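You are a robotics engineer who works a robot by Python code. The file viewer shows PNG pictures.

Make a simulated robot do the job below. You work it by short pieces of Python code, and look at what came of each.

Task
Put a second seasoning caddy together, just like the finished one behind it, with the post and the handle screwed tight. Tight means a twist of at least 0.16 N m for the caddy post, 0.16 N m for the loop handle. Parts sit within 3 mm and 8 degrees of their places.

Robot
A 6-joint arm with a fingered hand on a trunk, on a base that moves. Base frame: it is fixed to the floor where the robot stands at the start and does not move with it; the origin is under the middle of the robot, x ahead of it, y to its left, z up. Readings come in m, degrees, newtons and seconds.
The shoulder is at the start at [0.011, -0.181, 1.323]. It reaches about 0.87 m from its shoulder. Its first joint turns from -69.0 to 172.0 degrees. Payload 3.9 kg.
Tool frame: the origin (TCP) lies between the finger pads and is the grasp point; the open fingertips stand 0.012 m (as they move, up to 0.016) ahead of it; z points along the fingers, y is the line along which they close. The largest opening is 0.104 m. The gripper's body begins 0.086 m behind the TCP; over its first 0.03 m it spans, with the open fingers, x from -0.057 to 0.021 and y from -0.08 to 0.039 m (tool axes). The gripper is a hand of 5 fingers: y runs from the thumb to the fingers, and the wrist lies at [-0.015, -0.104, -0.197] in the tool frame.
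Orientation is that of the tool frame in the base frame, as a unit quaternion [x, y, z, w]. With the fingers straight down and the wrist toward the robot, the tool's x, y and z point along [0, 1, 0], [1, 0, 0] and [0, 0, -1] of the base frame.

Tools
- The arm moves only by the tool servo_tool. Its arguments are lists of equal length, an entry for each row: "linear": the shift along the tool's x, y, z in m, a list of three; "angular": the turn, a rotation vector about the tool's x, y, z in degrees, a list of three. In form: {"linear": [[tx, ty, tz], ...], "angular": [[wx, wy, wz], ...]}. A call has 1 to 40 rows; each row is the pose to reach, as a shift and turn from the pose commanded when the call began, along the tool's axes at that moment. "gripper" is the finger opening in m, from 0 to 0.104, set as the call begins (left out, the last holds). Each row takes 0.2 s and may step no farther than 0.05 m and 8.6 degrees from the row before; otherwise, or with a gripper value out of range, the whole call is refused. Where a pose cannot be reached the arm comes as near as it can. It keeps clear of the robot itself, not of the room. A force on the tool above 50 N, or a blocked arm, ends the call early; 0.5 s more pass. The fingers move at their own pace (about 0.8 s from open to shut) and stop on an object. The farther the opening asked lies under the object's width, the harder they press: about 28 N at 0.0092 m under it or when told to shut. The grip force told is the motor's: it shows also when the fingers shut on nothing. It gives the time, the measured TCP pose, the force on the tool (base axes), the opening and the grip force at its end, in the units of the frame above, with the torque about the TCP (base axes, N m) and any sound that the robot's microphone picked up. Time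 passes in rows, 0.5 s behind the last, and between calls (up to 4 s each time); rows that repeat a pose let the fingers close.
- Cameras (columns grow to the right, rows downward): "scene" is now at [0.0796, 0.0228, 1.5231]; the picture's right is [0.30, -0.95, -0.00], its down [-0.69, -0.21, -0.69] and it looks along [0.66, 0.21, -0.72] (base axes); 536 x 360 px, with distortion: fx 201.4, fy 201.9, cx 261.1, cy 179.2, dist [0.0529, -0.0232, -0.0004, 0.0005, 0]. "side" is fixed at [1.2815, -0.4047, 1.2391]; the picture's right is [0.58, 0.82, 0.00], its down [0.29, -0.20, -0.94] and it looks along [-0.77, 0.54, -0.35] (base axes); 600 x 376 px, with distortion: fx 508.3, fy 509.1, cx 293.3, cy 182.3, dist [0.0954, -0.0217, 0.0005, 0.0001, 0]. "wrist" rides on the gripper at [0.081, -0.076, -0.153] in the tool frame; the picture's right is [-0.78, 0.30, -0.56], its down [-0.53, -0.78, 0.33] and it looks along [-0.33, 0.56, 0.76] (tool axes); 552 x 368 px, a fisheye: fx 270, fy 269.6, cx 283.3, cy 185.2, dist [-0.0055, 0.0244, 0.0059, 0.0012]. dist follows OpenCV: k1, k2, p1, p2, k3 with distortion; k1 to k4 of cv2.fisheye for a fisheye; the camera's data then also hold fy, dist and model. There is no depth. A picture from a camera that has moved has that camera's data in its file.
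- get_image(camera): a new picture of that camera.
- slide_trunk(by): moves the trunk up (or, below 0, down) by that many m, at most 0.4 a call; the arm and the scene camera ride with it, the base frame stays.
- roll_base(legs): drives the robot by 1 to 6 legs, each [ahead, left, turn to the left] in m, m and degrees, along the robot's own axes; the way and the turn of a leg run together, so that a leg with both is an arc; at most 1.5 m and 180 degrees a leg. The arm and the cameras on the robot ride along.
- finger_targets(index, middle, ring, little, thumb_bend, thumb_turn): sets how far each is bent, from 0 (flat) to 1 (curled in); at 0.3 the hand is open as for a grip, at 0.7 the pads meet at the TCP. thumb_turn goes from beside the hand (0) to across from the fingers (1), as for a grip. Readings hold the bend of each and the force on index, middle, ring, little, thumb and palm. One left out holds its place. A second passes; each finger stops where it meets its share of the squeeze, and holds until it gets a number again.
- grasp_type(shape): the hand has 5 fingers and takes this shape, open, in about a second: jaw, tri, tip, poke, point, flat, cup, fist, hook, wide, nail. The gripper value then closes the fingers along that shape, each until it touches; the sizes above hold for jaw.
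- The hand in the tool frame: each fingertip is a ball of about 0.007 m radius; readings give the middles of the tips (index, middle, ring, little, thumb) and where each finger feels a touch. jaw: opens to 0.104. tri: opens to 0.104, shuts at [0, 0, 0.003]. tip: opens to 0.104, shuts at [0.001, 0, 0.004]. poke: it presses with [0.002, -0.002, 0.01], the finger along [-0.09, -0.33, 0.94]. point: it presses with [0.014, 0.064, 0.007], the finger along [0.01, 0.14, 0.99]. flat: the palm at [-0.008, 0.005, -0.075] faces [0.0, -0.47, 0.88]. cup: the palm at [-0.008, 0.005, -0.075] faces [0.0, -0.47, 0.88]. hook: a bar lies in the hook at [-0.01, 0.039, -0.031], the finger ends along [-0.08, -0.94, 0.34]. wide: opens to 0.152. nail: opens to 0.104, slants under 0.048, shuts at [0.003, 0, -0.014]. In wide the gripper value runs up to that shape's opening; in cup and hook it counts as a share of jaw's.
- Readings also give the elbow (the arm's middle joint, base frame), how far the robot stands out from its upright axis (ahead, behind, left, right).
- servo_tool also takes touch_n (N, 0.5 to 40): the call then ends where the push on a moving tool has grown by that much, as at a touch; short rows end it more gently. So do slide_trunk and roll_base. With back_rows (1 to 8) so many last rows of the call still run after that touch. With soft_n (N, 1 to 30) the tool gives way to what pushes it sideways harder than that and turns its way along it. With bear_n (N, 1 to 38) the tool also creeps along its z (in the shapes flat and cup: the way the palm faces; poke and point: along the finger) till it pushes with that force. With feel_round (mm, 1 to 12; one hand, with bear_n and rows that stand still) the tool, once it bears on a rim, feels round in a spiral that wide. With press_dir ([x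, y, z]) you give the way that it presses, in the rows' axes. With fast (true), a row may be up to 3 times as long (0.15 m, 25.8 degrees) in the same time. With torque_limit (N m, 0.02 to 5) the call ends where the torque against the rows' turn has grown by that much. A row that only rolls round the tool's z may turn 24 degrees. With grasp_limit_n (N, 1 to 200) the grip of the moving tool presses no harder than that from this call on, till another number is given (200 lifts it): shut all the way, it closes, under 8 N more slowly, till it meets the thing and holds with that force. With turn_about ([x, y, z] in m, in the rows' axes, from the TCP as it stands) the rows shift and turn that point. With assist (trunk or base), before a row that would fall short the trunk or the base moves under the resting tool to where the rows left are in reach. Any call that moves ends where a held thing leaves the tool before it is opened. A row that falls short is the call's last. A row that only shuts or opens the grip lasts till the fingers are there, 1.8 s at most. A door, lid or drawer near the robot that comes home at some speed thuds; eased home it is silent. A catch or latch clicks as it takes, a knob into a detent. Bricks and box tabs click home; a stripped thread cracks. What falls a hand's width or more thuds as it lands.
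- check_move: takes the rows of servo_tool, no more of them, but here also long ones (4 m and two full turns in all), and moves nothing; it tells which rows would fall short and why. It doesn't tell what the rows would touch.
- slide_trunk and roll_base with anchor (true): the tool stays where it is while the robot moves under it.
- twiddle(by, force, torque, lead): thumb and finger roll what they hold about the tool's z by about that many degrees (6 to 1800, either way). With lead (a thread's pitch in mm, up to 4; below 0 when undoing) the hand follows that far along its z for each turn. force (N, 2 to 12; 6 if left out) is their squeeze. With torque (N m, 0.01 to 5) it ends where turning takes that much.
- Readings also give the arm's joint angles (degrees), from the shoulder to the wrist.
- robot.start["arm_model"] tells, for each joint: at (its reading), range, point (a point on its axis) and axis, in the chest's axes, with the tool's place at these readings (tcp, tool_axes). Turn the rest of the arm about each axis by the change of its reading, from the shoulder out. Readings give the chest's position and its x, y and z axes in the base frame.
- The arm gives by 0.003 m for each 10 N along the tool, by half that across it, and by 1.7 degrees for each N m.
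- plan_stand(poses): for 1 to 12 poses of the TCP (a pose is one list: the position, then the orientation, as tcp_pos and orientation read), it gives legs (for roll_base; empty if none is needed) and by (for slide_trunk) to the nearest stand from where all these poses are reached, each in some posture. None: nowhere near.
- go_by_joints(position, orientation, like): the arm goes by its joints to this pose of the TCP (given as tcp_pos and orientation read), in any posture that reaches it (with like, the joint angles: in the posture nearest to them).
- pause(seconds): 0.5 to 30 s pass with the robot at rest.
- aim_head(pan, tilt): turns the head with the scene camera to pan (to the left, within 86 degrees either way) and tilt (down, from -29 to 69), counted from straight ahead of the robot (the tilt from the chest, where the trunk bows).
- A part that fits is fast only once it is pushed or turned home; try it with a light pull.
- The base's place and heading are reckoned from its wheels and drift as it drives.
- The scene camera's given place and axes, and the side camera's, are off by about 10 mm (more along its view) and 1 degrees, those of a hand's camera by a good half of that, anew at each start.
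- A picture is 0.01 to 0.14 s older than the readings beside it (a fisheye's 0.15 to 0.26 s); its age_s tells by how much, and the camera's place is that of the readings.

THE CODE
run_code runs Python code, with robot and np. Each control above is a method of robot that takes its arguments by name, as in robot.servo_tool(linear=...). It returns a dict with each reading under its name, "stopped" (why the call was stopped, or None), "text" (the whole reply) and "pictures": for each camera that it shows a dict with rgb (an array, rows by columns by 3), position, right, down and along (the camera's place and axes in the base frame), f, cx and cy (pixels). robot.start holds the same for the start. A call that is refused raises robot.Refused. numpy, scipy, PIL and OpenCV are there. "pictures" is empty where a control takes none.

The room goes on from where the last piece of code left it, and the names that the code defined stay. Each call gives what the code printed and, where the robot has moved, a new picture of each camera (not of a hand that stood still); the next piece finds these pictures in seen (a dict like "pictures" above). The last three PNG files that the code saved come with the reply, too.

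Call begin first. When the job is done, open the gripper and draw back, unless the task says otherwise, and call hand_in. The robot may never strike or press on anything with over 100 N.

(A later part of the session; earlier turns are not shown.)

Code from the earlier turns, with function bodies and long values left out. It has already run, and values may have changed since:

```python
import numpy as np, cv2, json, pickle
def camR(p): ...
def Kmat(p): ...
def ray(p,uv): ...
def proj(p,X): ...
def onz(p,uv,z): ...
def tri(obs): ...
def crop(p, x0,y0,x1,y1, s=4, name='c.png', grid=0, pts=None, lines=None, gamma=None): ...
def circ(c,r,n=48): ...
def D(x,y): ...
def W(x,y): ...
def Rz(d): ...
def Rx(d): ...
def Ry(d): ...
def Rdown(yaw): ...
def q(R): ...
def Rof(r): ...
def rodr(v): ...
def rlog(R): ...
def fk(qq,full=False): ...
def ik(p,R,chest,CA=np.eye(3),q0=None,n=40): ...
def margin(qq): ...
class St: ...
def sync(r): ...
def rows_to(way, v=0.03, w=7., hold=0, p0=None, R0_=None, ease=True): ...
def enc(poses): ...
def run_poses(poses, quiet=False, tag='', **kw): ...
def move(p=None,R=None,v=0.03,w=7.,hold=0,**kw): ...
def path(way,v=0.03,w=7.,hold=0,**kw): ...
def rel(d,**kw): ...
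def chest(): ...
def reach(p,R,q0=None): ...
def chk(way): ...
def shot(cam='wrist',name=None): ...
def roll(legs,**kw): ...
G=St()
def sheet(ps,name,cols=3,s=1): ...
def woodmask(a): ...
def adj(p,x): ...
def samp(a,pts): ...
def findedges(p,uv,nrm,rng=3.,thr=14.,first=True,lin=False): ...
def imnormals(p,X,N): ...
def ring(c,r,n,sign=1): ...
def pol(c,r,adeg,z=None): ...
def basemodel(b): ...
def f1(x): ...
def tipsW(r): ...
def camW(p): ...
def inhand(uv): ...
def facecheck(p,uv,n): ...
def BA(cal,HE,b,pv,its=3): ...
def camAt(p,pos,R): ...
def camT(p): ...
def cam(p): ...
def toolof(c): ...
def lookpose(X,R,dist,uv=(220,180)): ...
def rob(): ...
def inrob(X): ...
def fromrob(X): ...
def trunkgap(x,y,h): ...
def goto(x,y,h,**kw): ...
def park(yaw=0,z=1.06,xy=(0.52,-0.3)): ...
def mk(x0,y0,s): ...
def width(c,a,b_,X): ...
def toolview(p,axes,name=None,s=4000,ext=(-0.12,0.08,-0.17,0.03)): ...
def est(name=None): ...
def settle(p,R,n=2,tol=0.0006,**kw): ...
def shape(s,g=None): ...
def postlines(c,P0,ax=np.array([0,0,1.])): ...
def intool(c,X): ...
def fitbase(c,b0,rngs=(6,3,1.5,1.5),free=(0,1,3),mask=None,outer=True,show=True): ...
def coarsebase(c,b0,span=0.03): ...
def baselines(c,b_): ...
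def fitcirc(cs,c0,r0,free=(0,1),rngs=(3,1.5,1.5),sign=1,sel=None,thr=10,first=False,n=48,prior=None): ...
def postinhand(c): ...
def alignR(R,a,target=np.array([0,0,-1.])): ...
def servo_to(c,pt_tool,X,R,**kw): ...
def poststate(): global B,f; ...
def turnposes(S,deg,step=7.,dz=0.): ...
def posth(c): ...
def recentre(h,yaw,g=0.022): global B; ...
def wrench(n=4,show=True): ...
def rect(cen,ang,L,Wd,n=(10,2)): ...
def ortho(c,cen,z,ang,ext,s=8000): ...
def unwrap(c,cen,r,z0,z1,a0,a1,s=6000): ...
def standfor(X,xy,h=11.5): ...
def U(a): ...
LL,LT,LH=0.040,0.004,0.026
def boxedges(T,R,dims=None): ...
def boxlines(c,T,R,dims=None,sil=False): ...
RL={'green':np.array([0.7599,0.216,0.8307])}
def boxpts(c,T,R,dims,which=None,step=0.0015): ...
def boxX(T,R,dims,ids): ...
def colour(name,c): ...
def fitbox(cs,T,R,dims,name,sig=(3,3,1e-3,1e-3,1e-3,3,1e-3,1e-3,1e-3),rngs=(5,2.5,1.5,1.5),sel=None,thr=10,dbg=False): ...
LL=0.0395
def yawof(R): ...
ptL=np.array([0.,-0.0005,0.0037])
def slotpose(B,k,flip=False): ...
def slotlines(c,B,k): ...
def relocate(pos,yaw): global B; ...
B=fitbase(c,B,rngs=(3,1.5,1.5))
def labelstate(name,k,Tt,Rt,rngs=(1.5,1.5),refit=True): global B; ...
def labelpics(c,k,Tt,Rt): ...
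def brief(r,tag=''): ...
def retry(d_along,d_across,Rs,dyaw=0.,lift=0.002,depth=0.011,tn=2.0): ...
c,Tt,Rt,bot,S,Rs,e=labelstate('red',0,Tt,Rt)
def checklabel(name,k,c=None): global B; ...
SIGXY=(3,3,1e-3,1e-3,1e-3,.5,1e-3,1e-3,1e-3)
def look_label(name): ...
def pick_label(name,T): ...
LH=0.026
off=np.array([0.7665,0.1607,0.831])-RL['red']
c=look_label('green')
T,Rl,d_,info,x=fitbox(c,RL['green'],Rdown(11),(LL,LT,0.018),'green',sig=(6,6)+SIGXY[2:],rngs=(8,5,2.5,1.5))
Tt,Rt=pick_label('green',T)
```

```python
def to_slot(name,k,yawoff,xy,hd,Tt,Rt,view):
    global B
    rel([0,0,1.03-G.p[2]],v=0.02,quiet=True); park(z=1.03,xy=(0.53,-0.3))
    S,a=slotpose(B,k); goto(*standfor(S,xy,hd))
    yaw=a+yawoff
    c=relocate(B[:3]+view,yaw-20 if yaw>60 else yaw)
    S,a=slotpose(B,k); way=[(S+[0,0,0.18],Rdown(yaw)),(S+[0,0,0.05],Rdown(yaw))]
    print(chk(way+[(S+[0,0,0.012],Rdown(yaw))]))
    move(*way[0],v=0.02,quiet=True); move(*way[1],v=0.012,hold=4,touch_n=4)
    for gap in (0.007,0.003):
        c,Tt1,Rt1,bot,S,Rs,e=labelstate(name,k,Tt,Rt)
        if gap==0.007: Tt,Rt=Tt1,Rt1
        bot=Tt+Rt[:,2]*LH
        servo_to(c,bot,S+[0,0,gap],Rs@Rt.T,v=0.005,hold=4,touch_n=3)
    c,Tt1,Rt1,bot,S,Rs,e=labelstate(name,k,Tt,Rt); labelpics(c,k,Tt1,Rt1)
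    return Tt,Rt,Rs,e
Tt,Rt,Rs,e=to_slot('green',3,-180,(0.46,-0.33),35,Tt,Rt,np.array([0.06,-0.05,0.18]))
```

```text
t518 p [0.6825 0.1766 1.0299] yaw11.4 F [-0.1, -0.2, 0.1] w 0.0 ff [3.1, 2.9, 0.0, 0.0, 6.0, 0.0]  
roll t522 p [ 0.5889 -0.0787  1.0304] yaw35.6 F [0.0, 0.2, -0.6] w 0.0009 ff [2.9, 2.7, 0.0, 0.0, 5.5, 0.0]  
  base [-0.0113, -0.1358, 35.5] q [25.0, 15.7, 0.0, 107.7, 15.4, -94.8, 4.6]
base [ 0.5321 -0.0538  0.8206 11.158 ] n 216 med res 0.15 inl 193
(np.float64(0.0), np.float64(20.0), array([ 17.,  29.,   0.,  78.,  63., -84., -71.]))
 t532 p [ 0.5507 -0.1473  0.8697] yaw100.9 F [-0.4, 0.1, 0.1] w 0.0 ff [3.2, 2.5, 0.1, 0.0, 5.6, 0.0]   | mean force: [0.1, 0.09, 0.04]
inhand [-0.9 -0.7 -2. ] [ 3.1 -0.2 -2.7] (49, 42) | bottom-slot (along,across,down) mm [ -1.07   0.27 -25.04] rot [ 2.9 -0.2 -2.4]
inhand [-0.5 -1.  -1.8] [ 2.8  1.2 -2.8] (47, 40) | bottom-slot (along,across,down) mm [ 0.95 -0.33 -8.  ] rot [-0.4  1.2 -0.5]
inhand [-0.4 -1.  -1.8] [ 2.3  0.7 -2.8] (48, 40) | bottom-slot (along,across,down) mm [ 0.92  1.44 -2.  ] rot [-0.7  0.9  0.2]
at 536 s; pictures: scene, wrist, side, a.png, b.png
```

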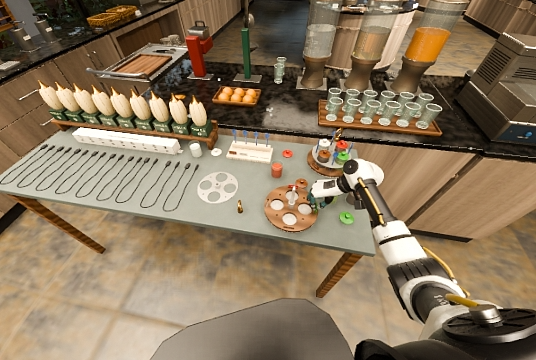

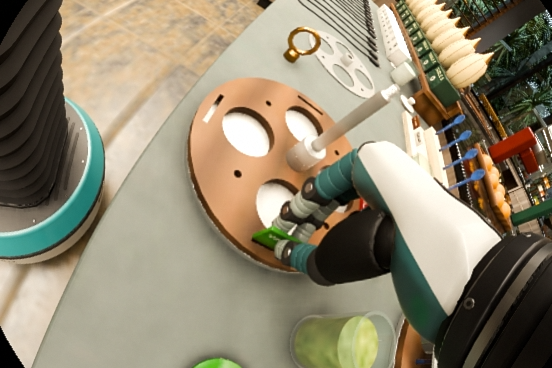

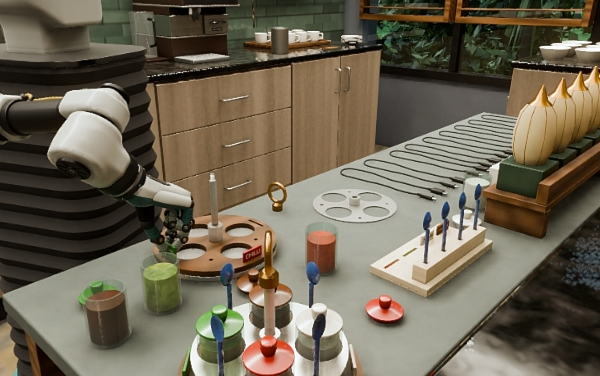

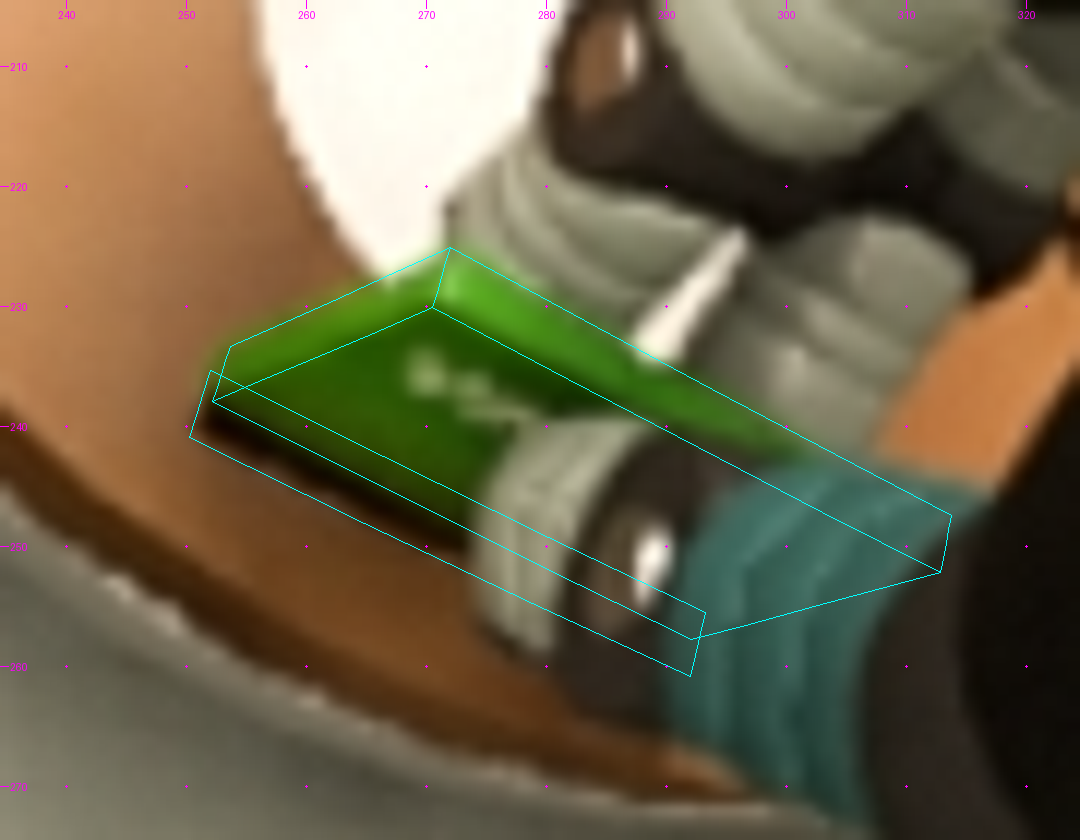

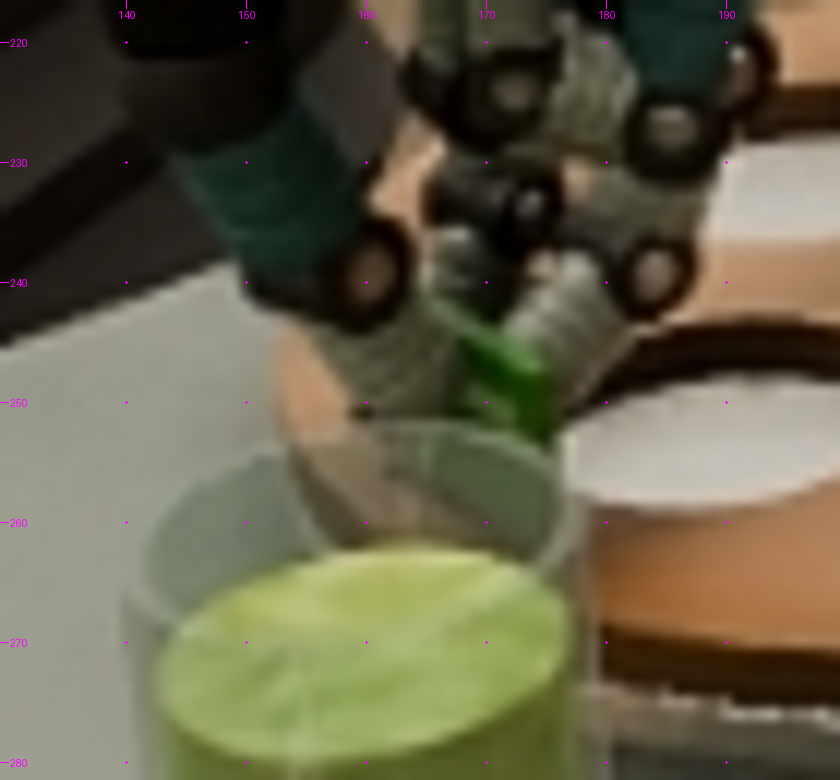

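```python
def fine(name,k,Tt,Rt,n=3,gap=0.002,bias=(-0.0002,0)):
    for i in range(n+1):
        c,Tt1,Rt1,bot,S,Rs,e=labelstate(name,k,Tt,Rt)
        d=np.array([bias[0]-e[0],bias[1]-e[1],-gap-e[2]])
        if i==n or (abs(d[0])<0.00035 and abs(d[1])<0.0003): break
        d[2]*=0.5
        move(G.p+Rs@d*0.8,hold=4,quiet=True)
    return c,Tt1,Rt1,Rs,e
def insert(name,k,Tt,Rt):
    c,Tt1,Rt1,Rs,e=fine(name,k,Tt,Rt)
    z0=G.last['tcp_pos'][2]
    r=move(G.p+[0,0,e[2]-0.011],v=0.0006,touch_n=2.0,hold=2); print('dz %.1f'%((r['tcp_pos'][2]-z0)*1000))
    c,Tt1,Rt1,bot,S,Rs,e=labelstate(name,k,Tt,Rt); labelpics(c,k,Tt1,Rt1)
    return Rs,e
Rs,e=insert('green',3,Tt,Rt)
```

```text
inhand [-0.4 -1.  -1.8] [ 2.4  0.8 -2.8] (48, 39) | bottom-slot (along,across,down) mm [ 0.93  1.45 -2.01] rot [-0.7  0.9  0.2]
inhand [-0.2 -0.6 -2. ] [ 4.6  1.2 -3.3] (48, 39) | bottom-slot (along,across,down) mm [-0.11 -0.44 -2.07] rot [ 1.5  1.4 -0.5]
inhand [-0.1 -0.6 -2. ] [ 5.3  1.3 -3.6] (40, 29) | bottom-slot (along,across,down) mm [ 0.34 -0.69 -2.05] rot [ 2.2  1.6 -0.7]
inhand [-0.4 -0.6 -2. ] [ 2.8  0.3 -3.1] (48, 37) | bottom-slot (along,across,down) mm [-1.28  1.08 -2.23] rot [-0.2  0.4 -0.2]
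 t544 p [ 0.5508 -0.1474  0.8354] yaw98.1 F [0.0, 0.0, 0.5] w 0.0003 ff [3.5, 2.9, 0.1, 0.0, 5.8, 0.0]   | mean force: [0.17, 0.14, 1.37]
dz -11.3
inhand [-1.  -0.5 -2.1] [ 2.3 -0.3 -3. ] (32, 21) | bottom-slot (along,across,down) mm [-1.19  0.24  9.08] rot [-0.8 -0.2 -0.1]
at 544 s; pictures: scene, wrist, side, a.png, b.png
```

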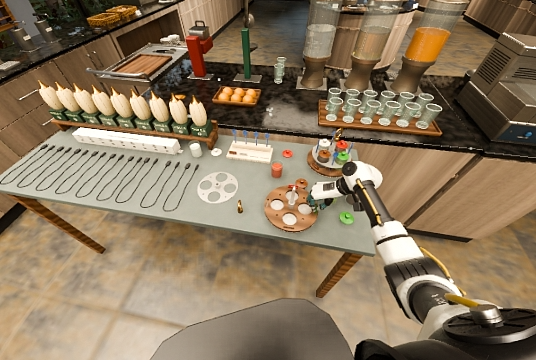

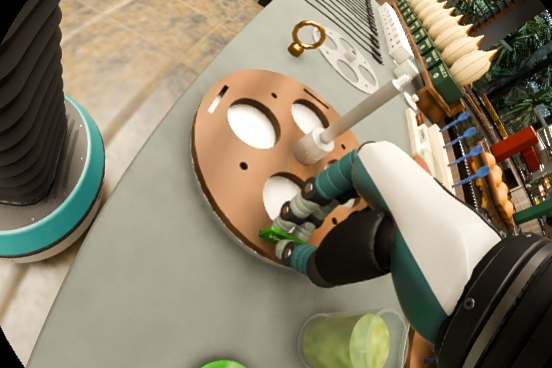

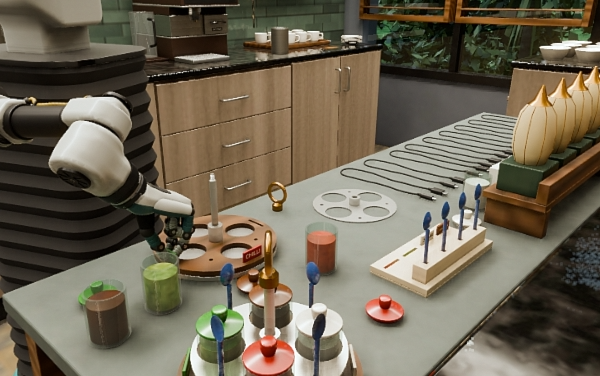

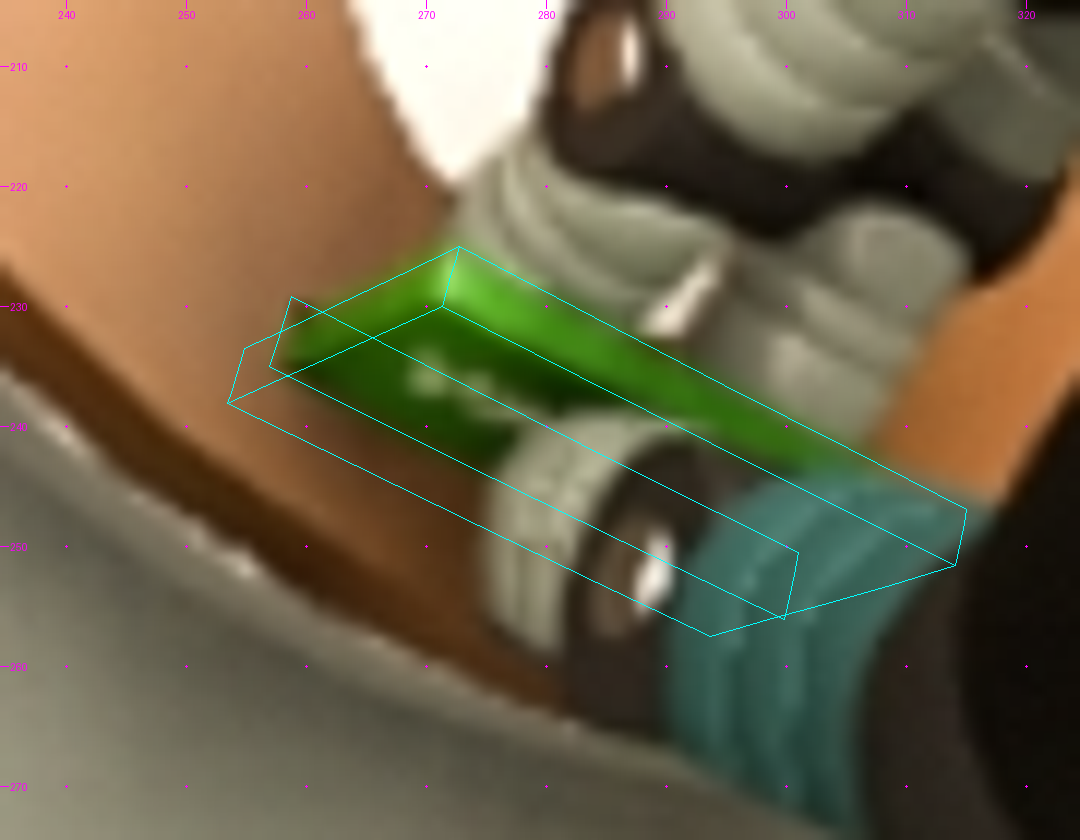

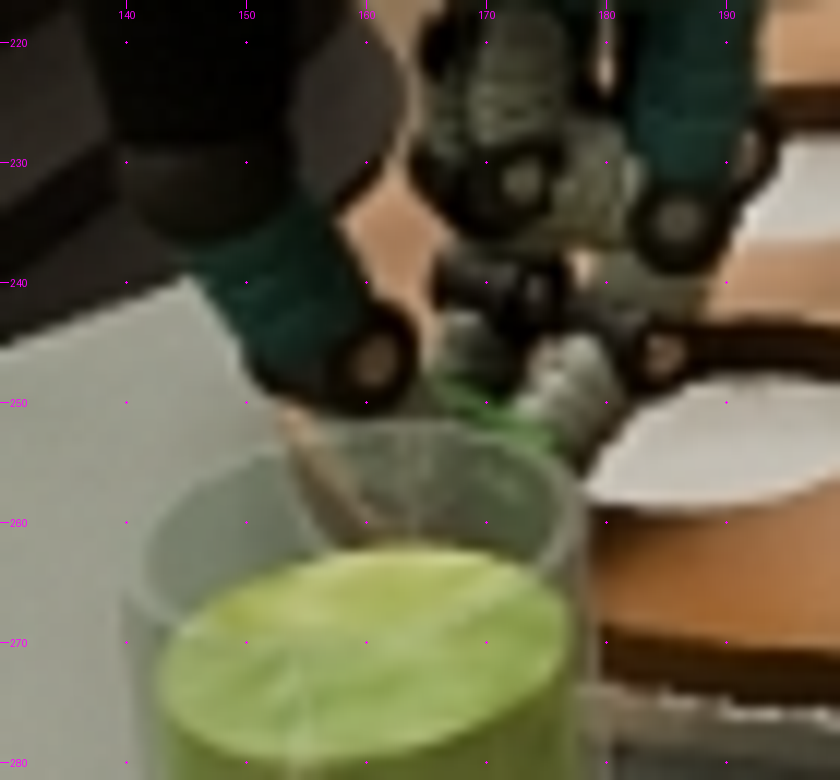

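```python
def release_label(name,k):
    move(gripper=0.012,hold=5,quiet=True)
    rel([0,0,0.02],v=0.003,quiet=True); rel([0,0,0.03],v=0.01,hold=4,quiet=True)
    checklabel(name,k); rel([0,0,1.02-G.p[2]],v=0.02,quiet=True)
release_label('green',3)
c=look_label('white')
Tb,Rl,d_,info,x=fitbox(c,RL['brown'],Rdown(11),(LL,LT,0.018),'brown',sig=(6,6)+SIGXY[2:],rngs=(8,5,2.5,1.5)); print(Tb,info,x)
T=Tb-0.055*U(101)
crop(c,130,130,300,280,6,'b.png',grid=10,lines=boxlines(c,Tb,Rl,d_)+boxlines(c,T,Rl,d_))
```

```text
base [ 0.5313 -0.0545  0.8206 11.188 ] n 135 med res 0.16 inl 126
 t554 p [ 0.5994 -0.0423  1.0298] yaw35.5 F [0.8, 0.5, 0.0] w 0.0114 ff [0.0, 0.0, 0.0, 0.0, 0.0, 0.0]  
roll t557 p [0.6793 0.2594 1.0298] yaw11.3 F [0.5, 0.1, -0.7] w 0.0114 ff [0.0, 0.0, 0.0, 0.0, 0.0, 0.0]  
  base [0.0824, 0.4267, 11.1] q [29.7, 9.8, 0.0, 101.2, 10.0, -93.6, 1.8]
[0.7322 0.321  0.831 ] (74, 74) [-1.0966 -3.1295  0.      0.      0.      0.2132 -0.      0.      0.    ]
at 559 s; pictures: scene, wrist, side, a.png, b.png
```

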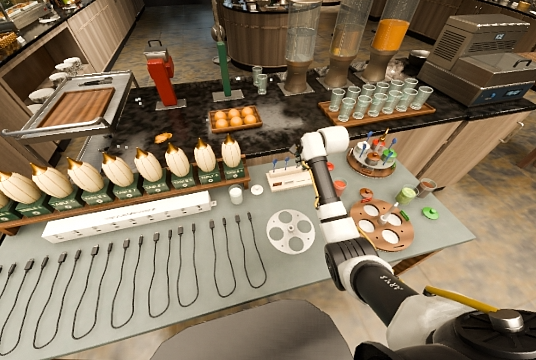

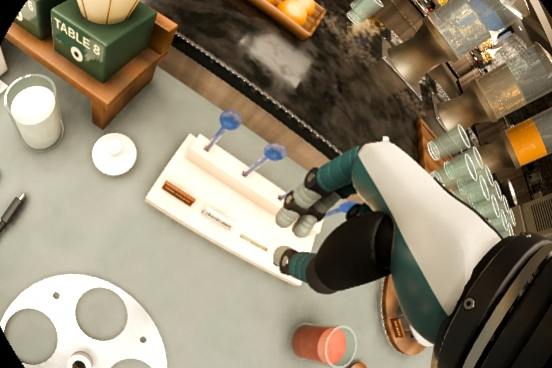

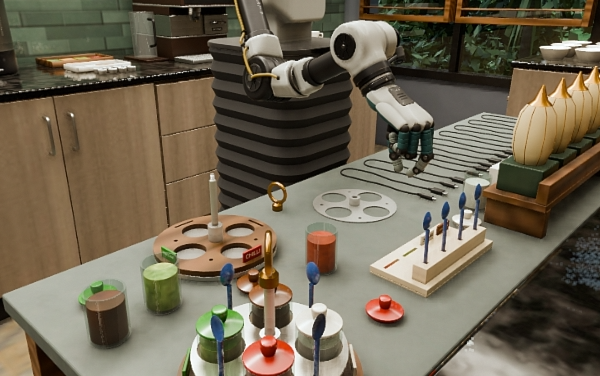

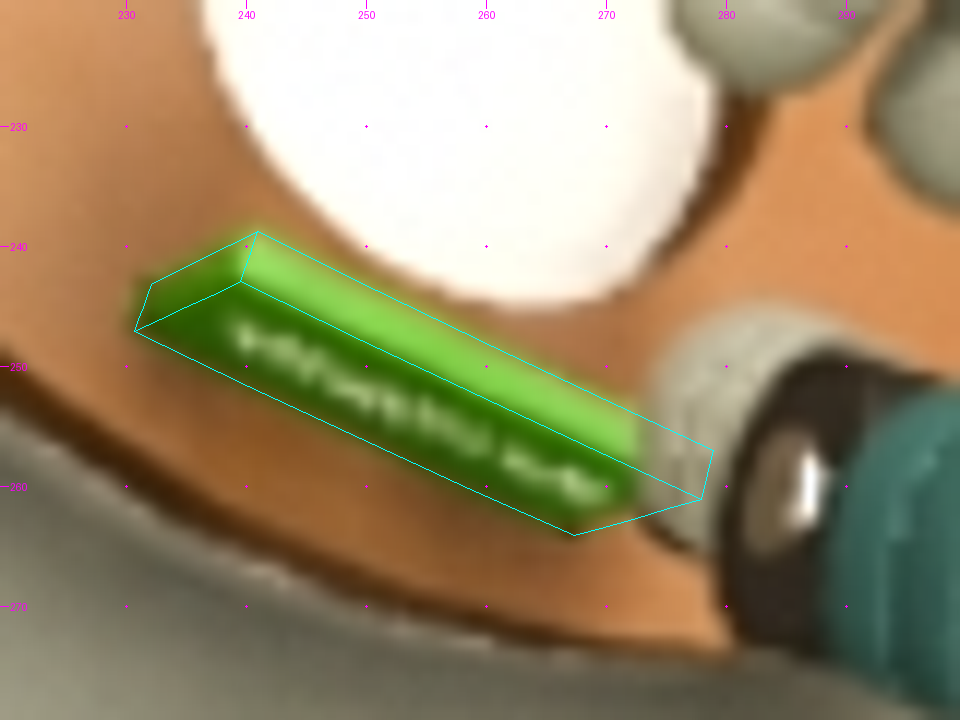

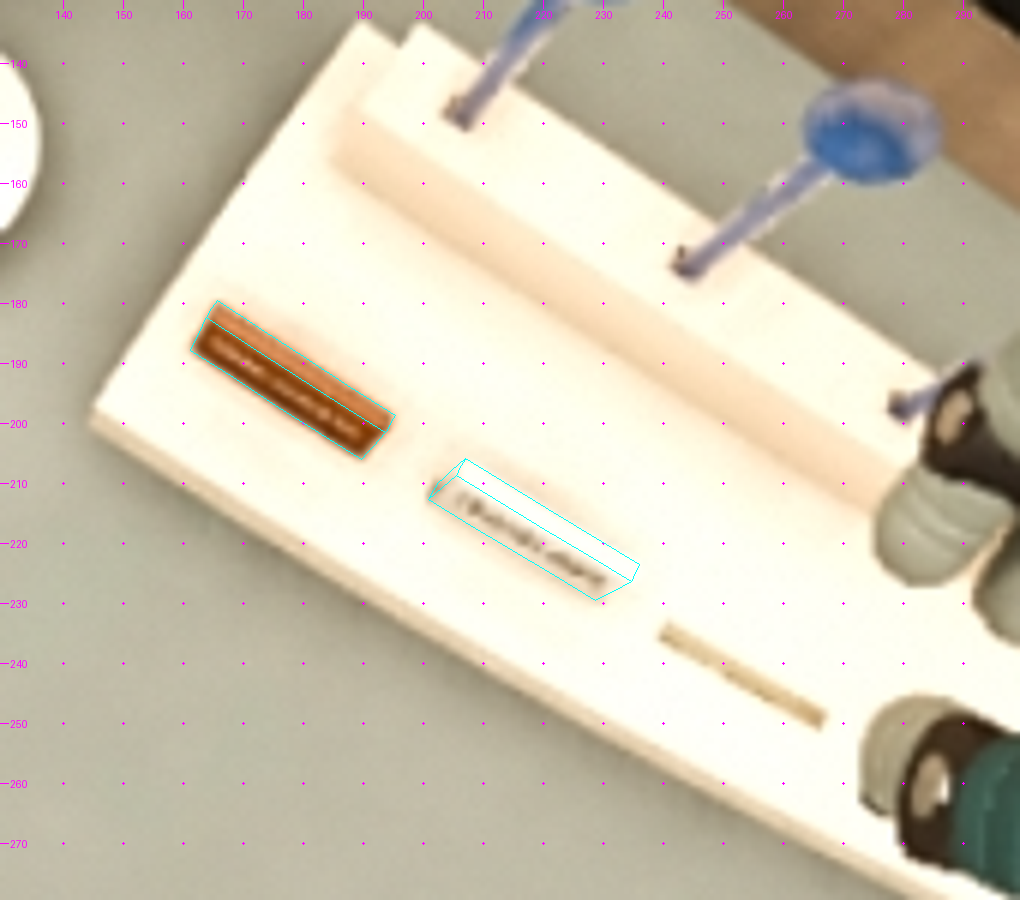

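```python
def pick_label(name,T,ref=None,dref=np.zeros(3)):
    Rg=Rdown(11.1); d_=(LL,LT,0.018); ref=ref or name; ims=[]
    def loc(T,rngs):
        c=est(); T1,Rl,_,info,x=fitbox(c,T+dref,Rg,d_,ref,sig=SIGXY,rngs=rngs); T1=T1-dref; print(T1,info,x[:2],intool(c,T1)*1000)
        ims.append(crop(c,220,200,320,280,6,None,lines=boxlines(c,T1,Rg,d_))); assert info[1]>20 and np.abs(x[:2]).max()<3.5
        return c,T1
    move(T+[0,0,0.035]-0.006*U(11),Rg,v=0.012,hold=4,gripper=0.012,quiet=True)
    c,T=loc(T,(4,2.5,1.5,1.5)); servo_to(c,ptL,T+[0,0,0.011],Rg,hold=4)
    c,T=loc(T,(2.5,1.5,1.5)); r=servo_to(c,ptL,T+[0,0,-0.006],Rg,v=0.003,hold=4,touch_n=2.5,quiet=False)
    assert not r['stopped']
    c,T=loc(T,(2.5,1.5,1.5)); Tt=intool(c,T)
    r=move(gripper=0.0,grasp_limit_n=7,hold=8)
    r=rel([0,0,0.016],v=0.002,hold=2); print(r.get('touch'))
    rel(-0.012*U(11)+[0,0,0.01],v=0.005,quiet=True); rel(-0.06*U(11)+[0,0,0.03],v=0.01,quiet=True,hold=4)
    c=est(); ct=camT(c); Tt[1]=0.0
    Tt,Rt,dd,info,x=fitbox(ct,Tt,np.eye(3),(LL,LT,LH),name,sig=(1,.5,.5,4,1.5,.7,.01,.01,.01),rngs=(2.5,1.5,1.5)); print(Tt*1000,np.degrees(rlog(Rt)),info)
    ims.append(crop(c,220,200,320,280,6,None,lines=boxlines(ct,Tt,Rt,dd))); sheet(ims,'a.png',2)
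    return Tt,Rt
_colour=colour
def colour(name,c):
    if name=='white': return (c.min(1)>120)&(c[:,0]-c[:,2]<70)
    return _colour(name,c)
Tt,Rt=pick_label('white',T,'brown',0.055*U(101))
```

```text
[0.7414 0.267  0.831 ] (74, 59) [ 0.2367 -1.2724] [ 1.4307  6.6821 33.7713]
[0.7412 0.2662 0.831 ] (74, 58) [-0.7366 -0.3088] [-1.3262 -0.7178 15.1674]
 t566 p [0.7425 0.2668 0.8298] yaw11.3 F [0.3, -0.3, -0.1] w 0.0114 ff [0.0, 0.0, 0.0, 0.1, 0.0, 0.1]   | mean force: [-0.09, -0.17, 0.03]
[0.7418 0.2667 0.831 ] (74, 58) [0.3482 0.7165] [-0.2628 -1.0197 -1.6517]
 t568 p [0.7425 0.2667 0.8298] yaw11.3 F [0.3, 0.8, -1.2] w 0.0009 ff [3.5, 2.9, 0.1, 0.0, 5.9, 0.1]   | mean force: [0.27, 0.0, 0.01]
 t570 p [0.7423 0.266  0.8453] yaw11.3 F [0.2, 0.4, -0.4] w 0.0015 ff [2.9, 2.8, 0.0, 0.0, 5.9, 0.1]   | mean force: [-0.28, -0.12, -0.34]
[[0.0078, 0.0012, 0.0038], [-0.0092, 0.0007, 0.0029], None, None, [-0.0003, -0.0029, 0.003]]
[-1.9877 -0.4441 -1.6109] [ 0.9776 -3.2851 -1.4669] (39, 33)
at 574 s; pictures: scene, wrist, side, a.png
```

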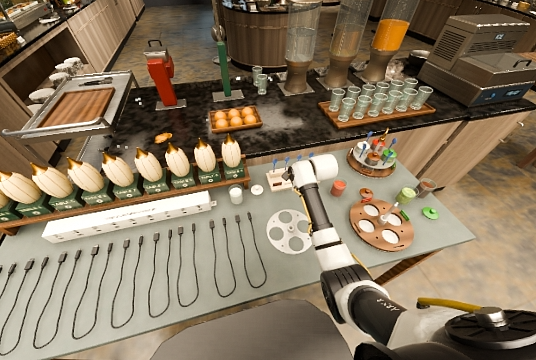

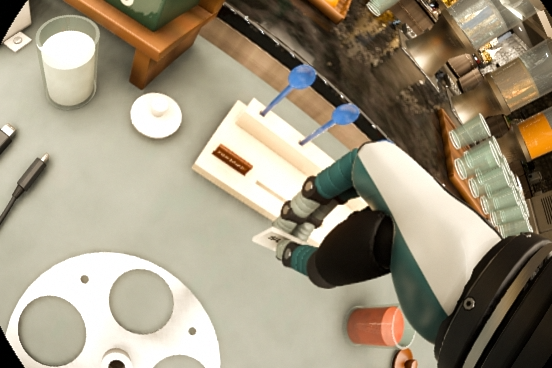

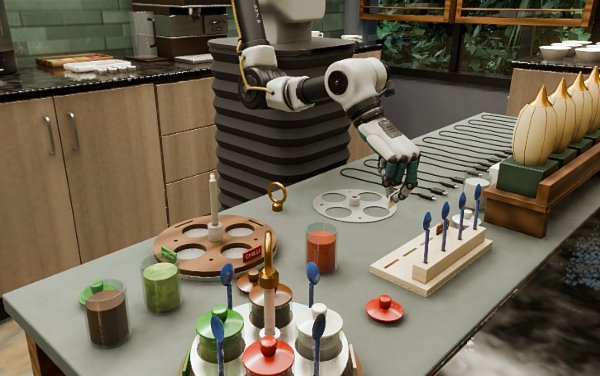

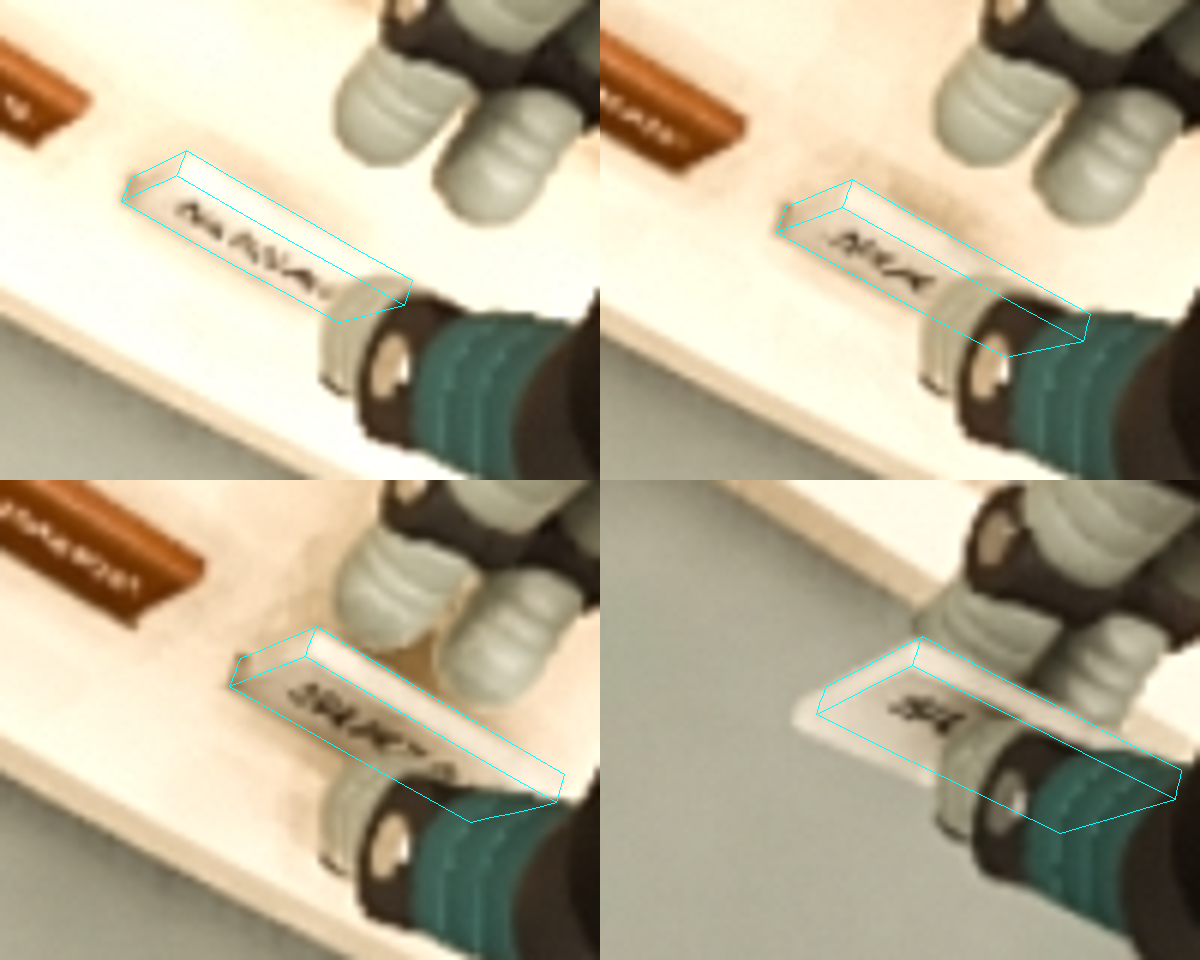

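```python
def multifit(c,name,T0,thr=8):
    ct=camT(c); res=[]
    for tx in (0,4,8,12,-4):
        R1=Rx(tx); T1=np.array([T0[0],0,0.0037])-R1[:,2]*(0.0037-T0[2])+[0,-0.0003,0]
        T1,R1,dd,info,x=fitbox(ct,T1,R1,(LL,LT,LH),name,sig=(1,.5,.5,3,1.5,.7,.01,.01,.01),rngs=(2,1.5,1.5),thr=thr); res.append((info[1],T1,R1)); print('  ',tx,(T1*1000).round(1),np.degrees(rlog(R1)).round(1),info)
    res.sort(key=lambda t:-t[0]); return res[0][1],res[0][2]
c=est(); Tt,Rt=multifit(c,'white',np.array([-0.0003,0,-0.0017]))
crop(c,235,205,325,275,12,'a.png',grid=10,lines=boxlines(camT(c),Tt,Rt,(LL,LT,LH)))
```

```text
0 [-1.8 -0.5 -1.8] [ 1.9 -2.9 -1.5] (41, 33)
   4 [-1.2 -0.5 -1.6] [ 7.  -0.8 -2.4] (51, 34)
   8 [-1.2 -0.3 -1.5] [ 7.1 -1.  -2.4] (51, 35)
   12 [-1.2 -0.2 -1.2] [ 7.3 -1.2 -2.4] (51, 33)
   -4 [-2.1 -0.6 -1.9] [-1.9 -4.2 -1.3] (39, 32)
at 574 s; pictures: a.png
```

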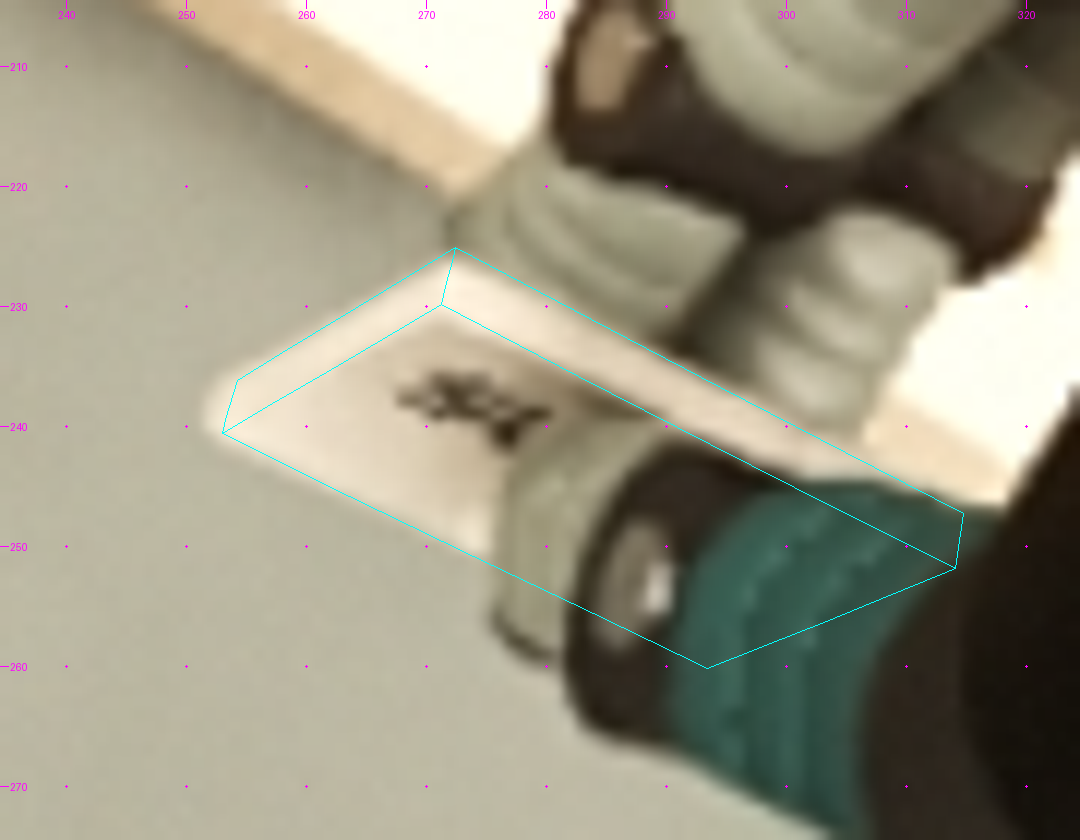

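```python
THUMB=cv2.fillPoly(np.zeros((368,552),np.uint8),[np.array([(272,262),(272,245),(279,237),(289,236),(296,240),(302,238),(330,238),(330,280),(290,280)])],1)
def nothumb(c,X,uv,n): return THUMB[np.clip(uv[:,1].round().astype(int),0,367),np.clip(uv[:,0].round().astype(int),0,551)]==0
def boxpts(c,T,R,dims,which=None,step=0.0015):
    out=[]
    for idx,(a,b_,fs) in enumerate(boxedges(T,R,dims)):
        v=c['position']-(a+b_)/2; vis=[sg*(R[:,ax]@v)>0 for ax,sg in fs]
        if sum(vis)!=1: continue
        ln=np.linalg.norm(b_-a); n=max(1,int(ln/step)-1)
        ss=(np.arange(n)+1)/(n+1) if ln>0.006 else np.linspace(0.3,0.7,5)
        for s_ in ss: out.append((idx,s_))
    return out
def labelstate(name,k,Tt,Rt,rngs=(2,1.5,1.5),refit=True):
    global B
    c=est(); B=fitbase(c,B,rngs=(3,1.5,1.5),show=False); ct=camT(c)
    Tt,Rt,dd,info,x=fitbox(ct,Tt,Rt,(LL,LT,LH),name,sig=(.7,.4,.4,2,1,.7,.01,.01,.01),rngs=rngs,sel=nothumb,thr=8)
    S,a=slotpose(B,k); bot=Tt+Rt[:,2]*LH; Rw=c['tR']@Rt
    if abs((yawof(Rw)-a+180)%360-180)>90: a=a+180
    Rs=Rdown(a); e=(c['tp']+c['tR']@bot-S)@Rs
    print('inhand',(Tt*1000).round(1),np.degrees(rlog(Rt)).round(1),info,'| bottom-slot (along,across,down) mm',(e*1000).round(2),'rot',np.degrees(rlog(Rs.T@Rw)).round(1))
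    return c,Tt,Rt,bot,S,Rs,e
LH=0.0265
Tt,Rt,dd,info,x=fitbox(camT(c),Tt+[0.0007,0,0],Rt,(LL,LT,LH),'white',sig=(1,.5,.5,3,1.5,.7,.01,.01,.01),rngs=(2,1.5,1.5),thr=8,sel=nothumb); print(Tt*1000,np.degrees(rlog(Rt)),info)
crop(c,235,205,325,275,12,'c.png',grid=10,lines=boxlines(camT(c),Tt,Rt,(LL,LT,LH)))
def to_slot(name,k,yawoff,xy,hd,Tt,Rt,view,vyaw):
    global B
    rel([0,0,1.03-G.p[2]],v=0.02,quiet=True); park(z=1.03,xy=(0.53,-0.33))
    S,a=slotpose(B,k); goto(*standfor(S,xy,hd))
    yaw=a+yawoff
    c=relocate(B[:3]+view,vyaw)
    S,a=slotpose(B,k); way=[(S+[0,0,0.18],Rdown(yaw)),(S+[0,0,0.05],Rdown(yaw))]
    print(chk(way+[(S+[0,0,0.012],Rdown(yaw))]))
    move(*way[0],v=0.02,quiet=True); r=move(*way[1],v=0.012,hold=4,touch_n=4)
    assert not r['stopped'] and np.linalg.norm(r['tcp_pos']-way[1][0])<0.006
    for gap in (0.007,0.003):
        c,Tt1,Rt1,bot,S,Rs,e=labelstate(name,k,Tt,Rt)
        if gap==0.007: Tt,Rt=Tt1,Rt1
        bot=Tt+Rt[:,2]*LH
        servo_to(c,bot,S+[0,0,gap],Rs@Rt.T,v=0.005,hold=4,touch_n=3)
    c,Tt1,Rt1,bot,S,Rs,e=labelstate(name,k,Tt,Rt); labelpics(c,k,Tt1,Rt1)
    return Tt,Rt,Rs,e
Tt,Rt,Rs,e=to_slot('white',1,-180,(0.56,-0.36),-8,Tt,Rt,np.array([-0.04,0.0,0.18]),-40)
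```

```text
[-1.0649 -0.3942 -1.593 ] [ 6.4675  0.3691 -4.1819] (47, 37)
 t578 p [0.6654 0.2056 1.0299] yaw10.7 F [-0.5, -0.5, 0.2] w 0.0 ff [3.2, 2.7, 0.0, 0.1, 5.9, 0.1]  
roll t580 p [0.4842 0.0727 1.0299] yaw-8.5 F [0.9, -0.1, -1.1] w 0.0 ff [3.4, 3.1, 0.1, 0.1, 6.6, 0.1]  
  base [0.0056, 0.4742, -8.2] q [25.1, 20.8, 0.0, 105.4, 20.0, -92.3, 5.5]
base [ 0.5281 -0.0445  0.8206 11.4269] n 201 med res 0.18 inl 176
(np.float64(0.0), np.float64(18.0), array([ 31.,   3.,   0.,  53., -34., -73.,  77.]))
 t590 p [0.509  0.0488 0.8695] yaw-78.7 F [-0.2, -0.5, -0.1] w 0.0005 ff [3.1, 3.4, 0.0, 0.1, 6.4, 0.0]   | mean force: [-0.12, 0.06, -0.28]
inhand [-0.2 -0.1 -1.8] [10.6  2.7 -3.7] (43, 27) | bottom-slot (along,across,down) mm [ -1.01  -5.38 -24.85] rot [10.6  2.8 -3.7]
inhand [-1.2  0.  -2. ] [ 8.3  3.2 -4. ] (25, 22) | bottom-slot (along,across,down) mm [ 0.15  1.58 -6.67] rot [-2.2  0.6 -0.5]
inhand [-0.7  0.  -1.9] [ 9.5  2.5 -4.2] (25, 23) | bottom-slot (along,across,down) mm [-0.86  0.79 -3.53] rot [-1.1 -0.1 -0.6]
at 593 s; pictures: scene, wrist, side, c.png, a.png, b.png
```

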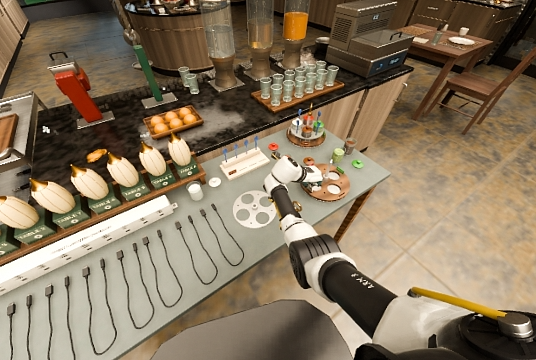

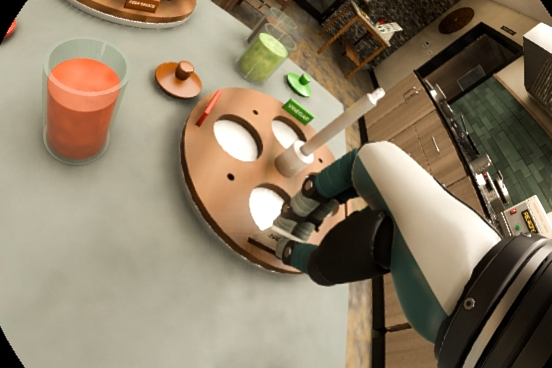

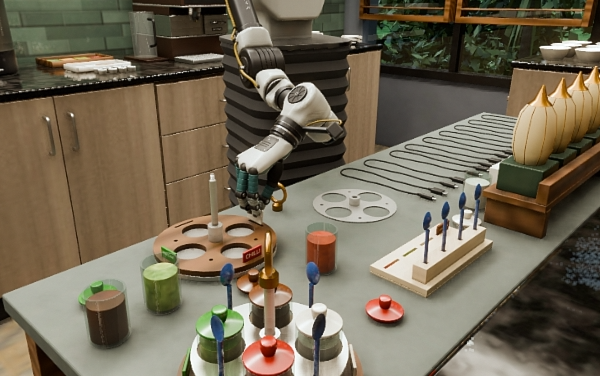

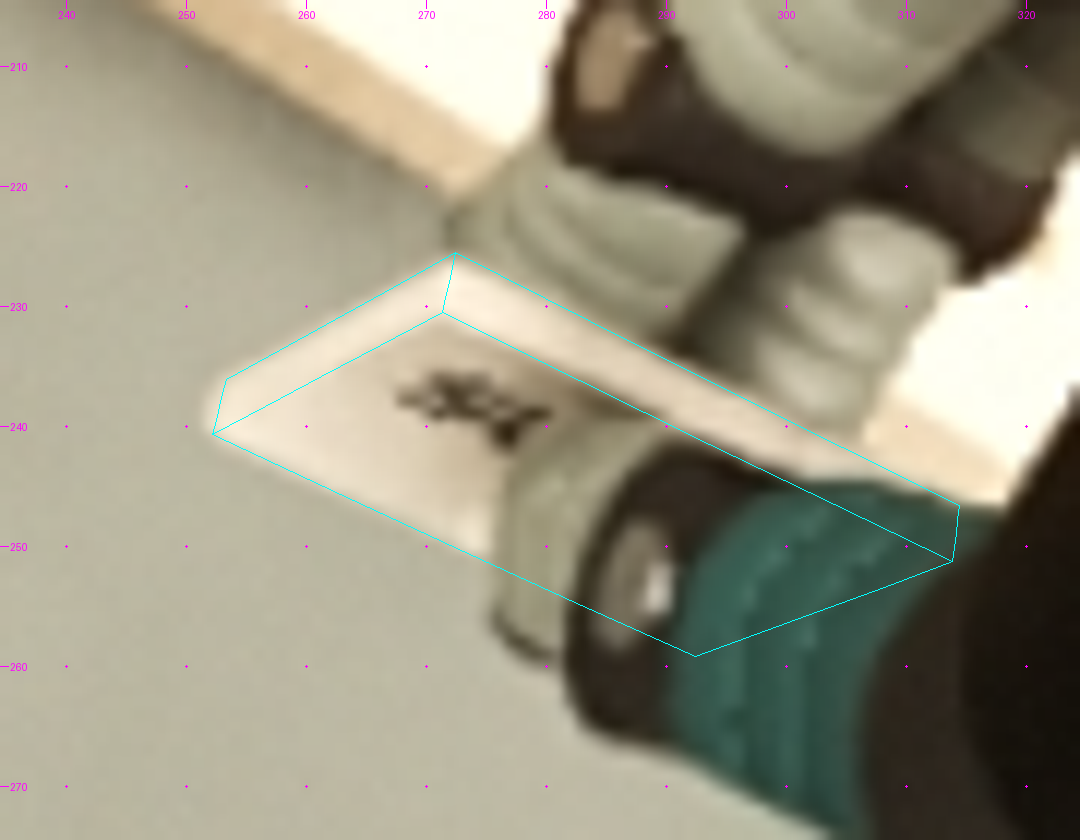

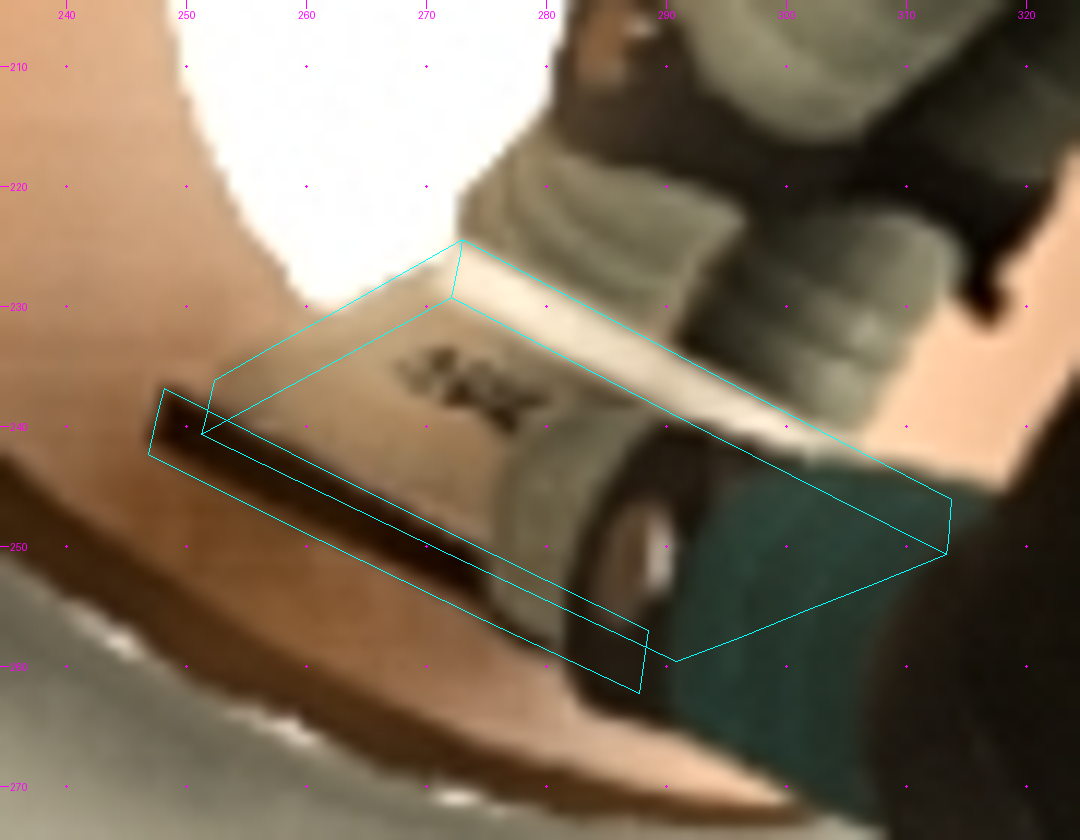

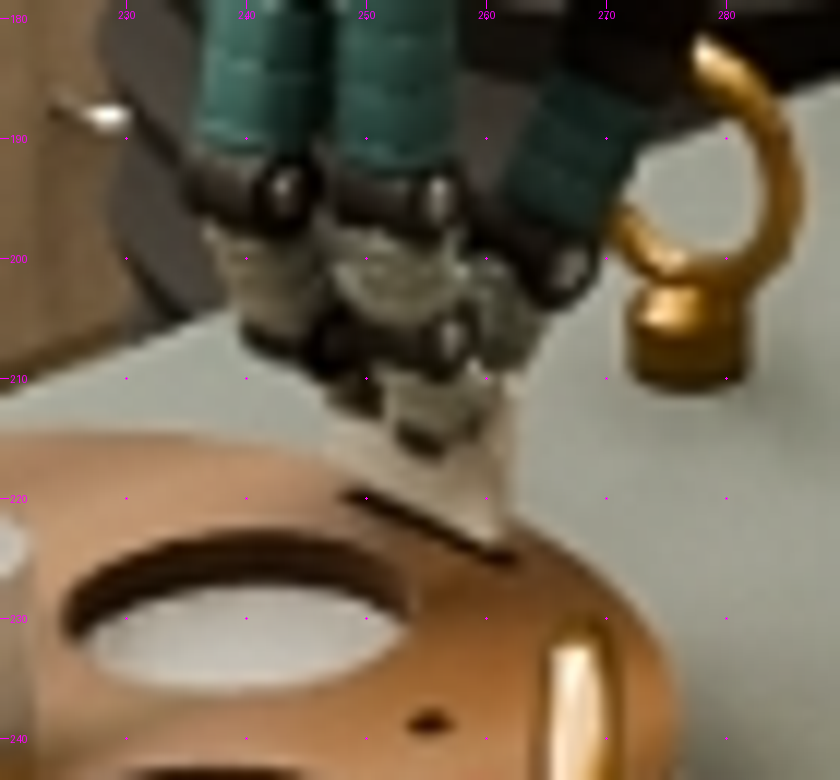

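```python
def colour(name,c):
    if name=='white': return (c[:,2]>55)&(c[:,0]<1.9*c[:,2])&(c[:,0]>c[:,1]*1.03)
    return _colour(name,c)
Rs,e=insert('white',1,Tt,Rt)
```

```text
inhand [-0.9  0.  -1.9] [ 5.6  2.7 -4.1] (45, 37) | bottom-slot (along,across,down) mm [-1.37  2.59 -3.57] rot [-4.9 -0.  -0.7]
inhand [-1.2  0.  -1.8] [ 4.   1.9 -3.9] (44, 40) | bottom-slot (along,across,down) mm [-0.55  1.6  -4.09] rot [-6.6 -1.1 -0.2]
inhand [-1.2 -0.  -1.8] [ 3.8  2.8 -4.3] (48, 42) | bottom-slot (along,across,down) mm [-0.31  0.62 -2.65] rot [-6.9 -0.3 -0.7]
inhand [-1.1 -0.2 -1.7] [ 3.4  2.1 -4.4] (48, 40) | bottom-slot (along,across,down) mm [-0.55  0.69 -2.55] rot [-7.3 -1.  -0.7]
!! err 0.0108 0.2
 t599 p [0.5114 0.0533 0.8454] yaw-82.3 F [-0.6, 1.1, 0.8] w 0.0004 ff [3.8, 2.9, 0.0, 0.0, 6.7, 0.1] STOP:stopped in row 10: the force on the tool changed by as much  
dz -3.1
inhand [-1.2 -0.  -1.9] [ 3.5  3.2 -4.1] (41, 35) | bottom-slot (along,across,down) mm [-0.2  -0.94 -0.12] rot [-7.2  0.2 -0.5]
at 599 s; pictures: scene, wrist, side, a.png, b.png
```

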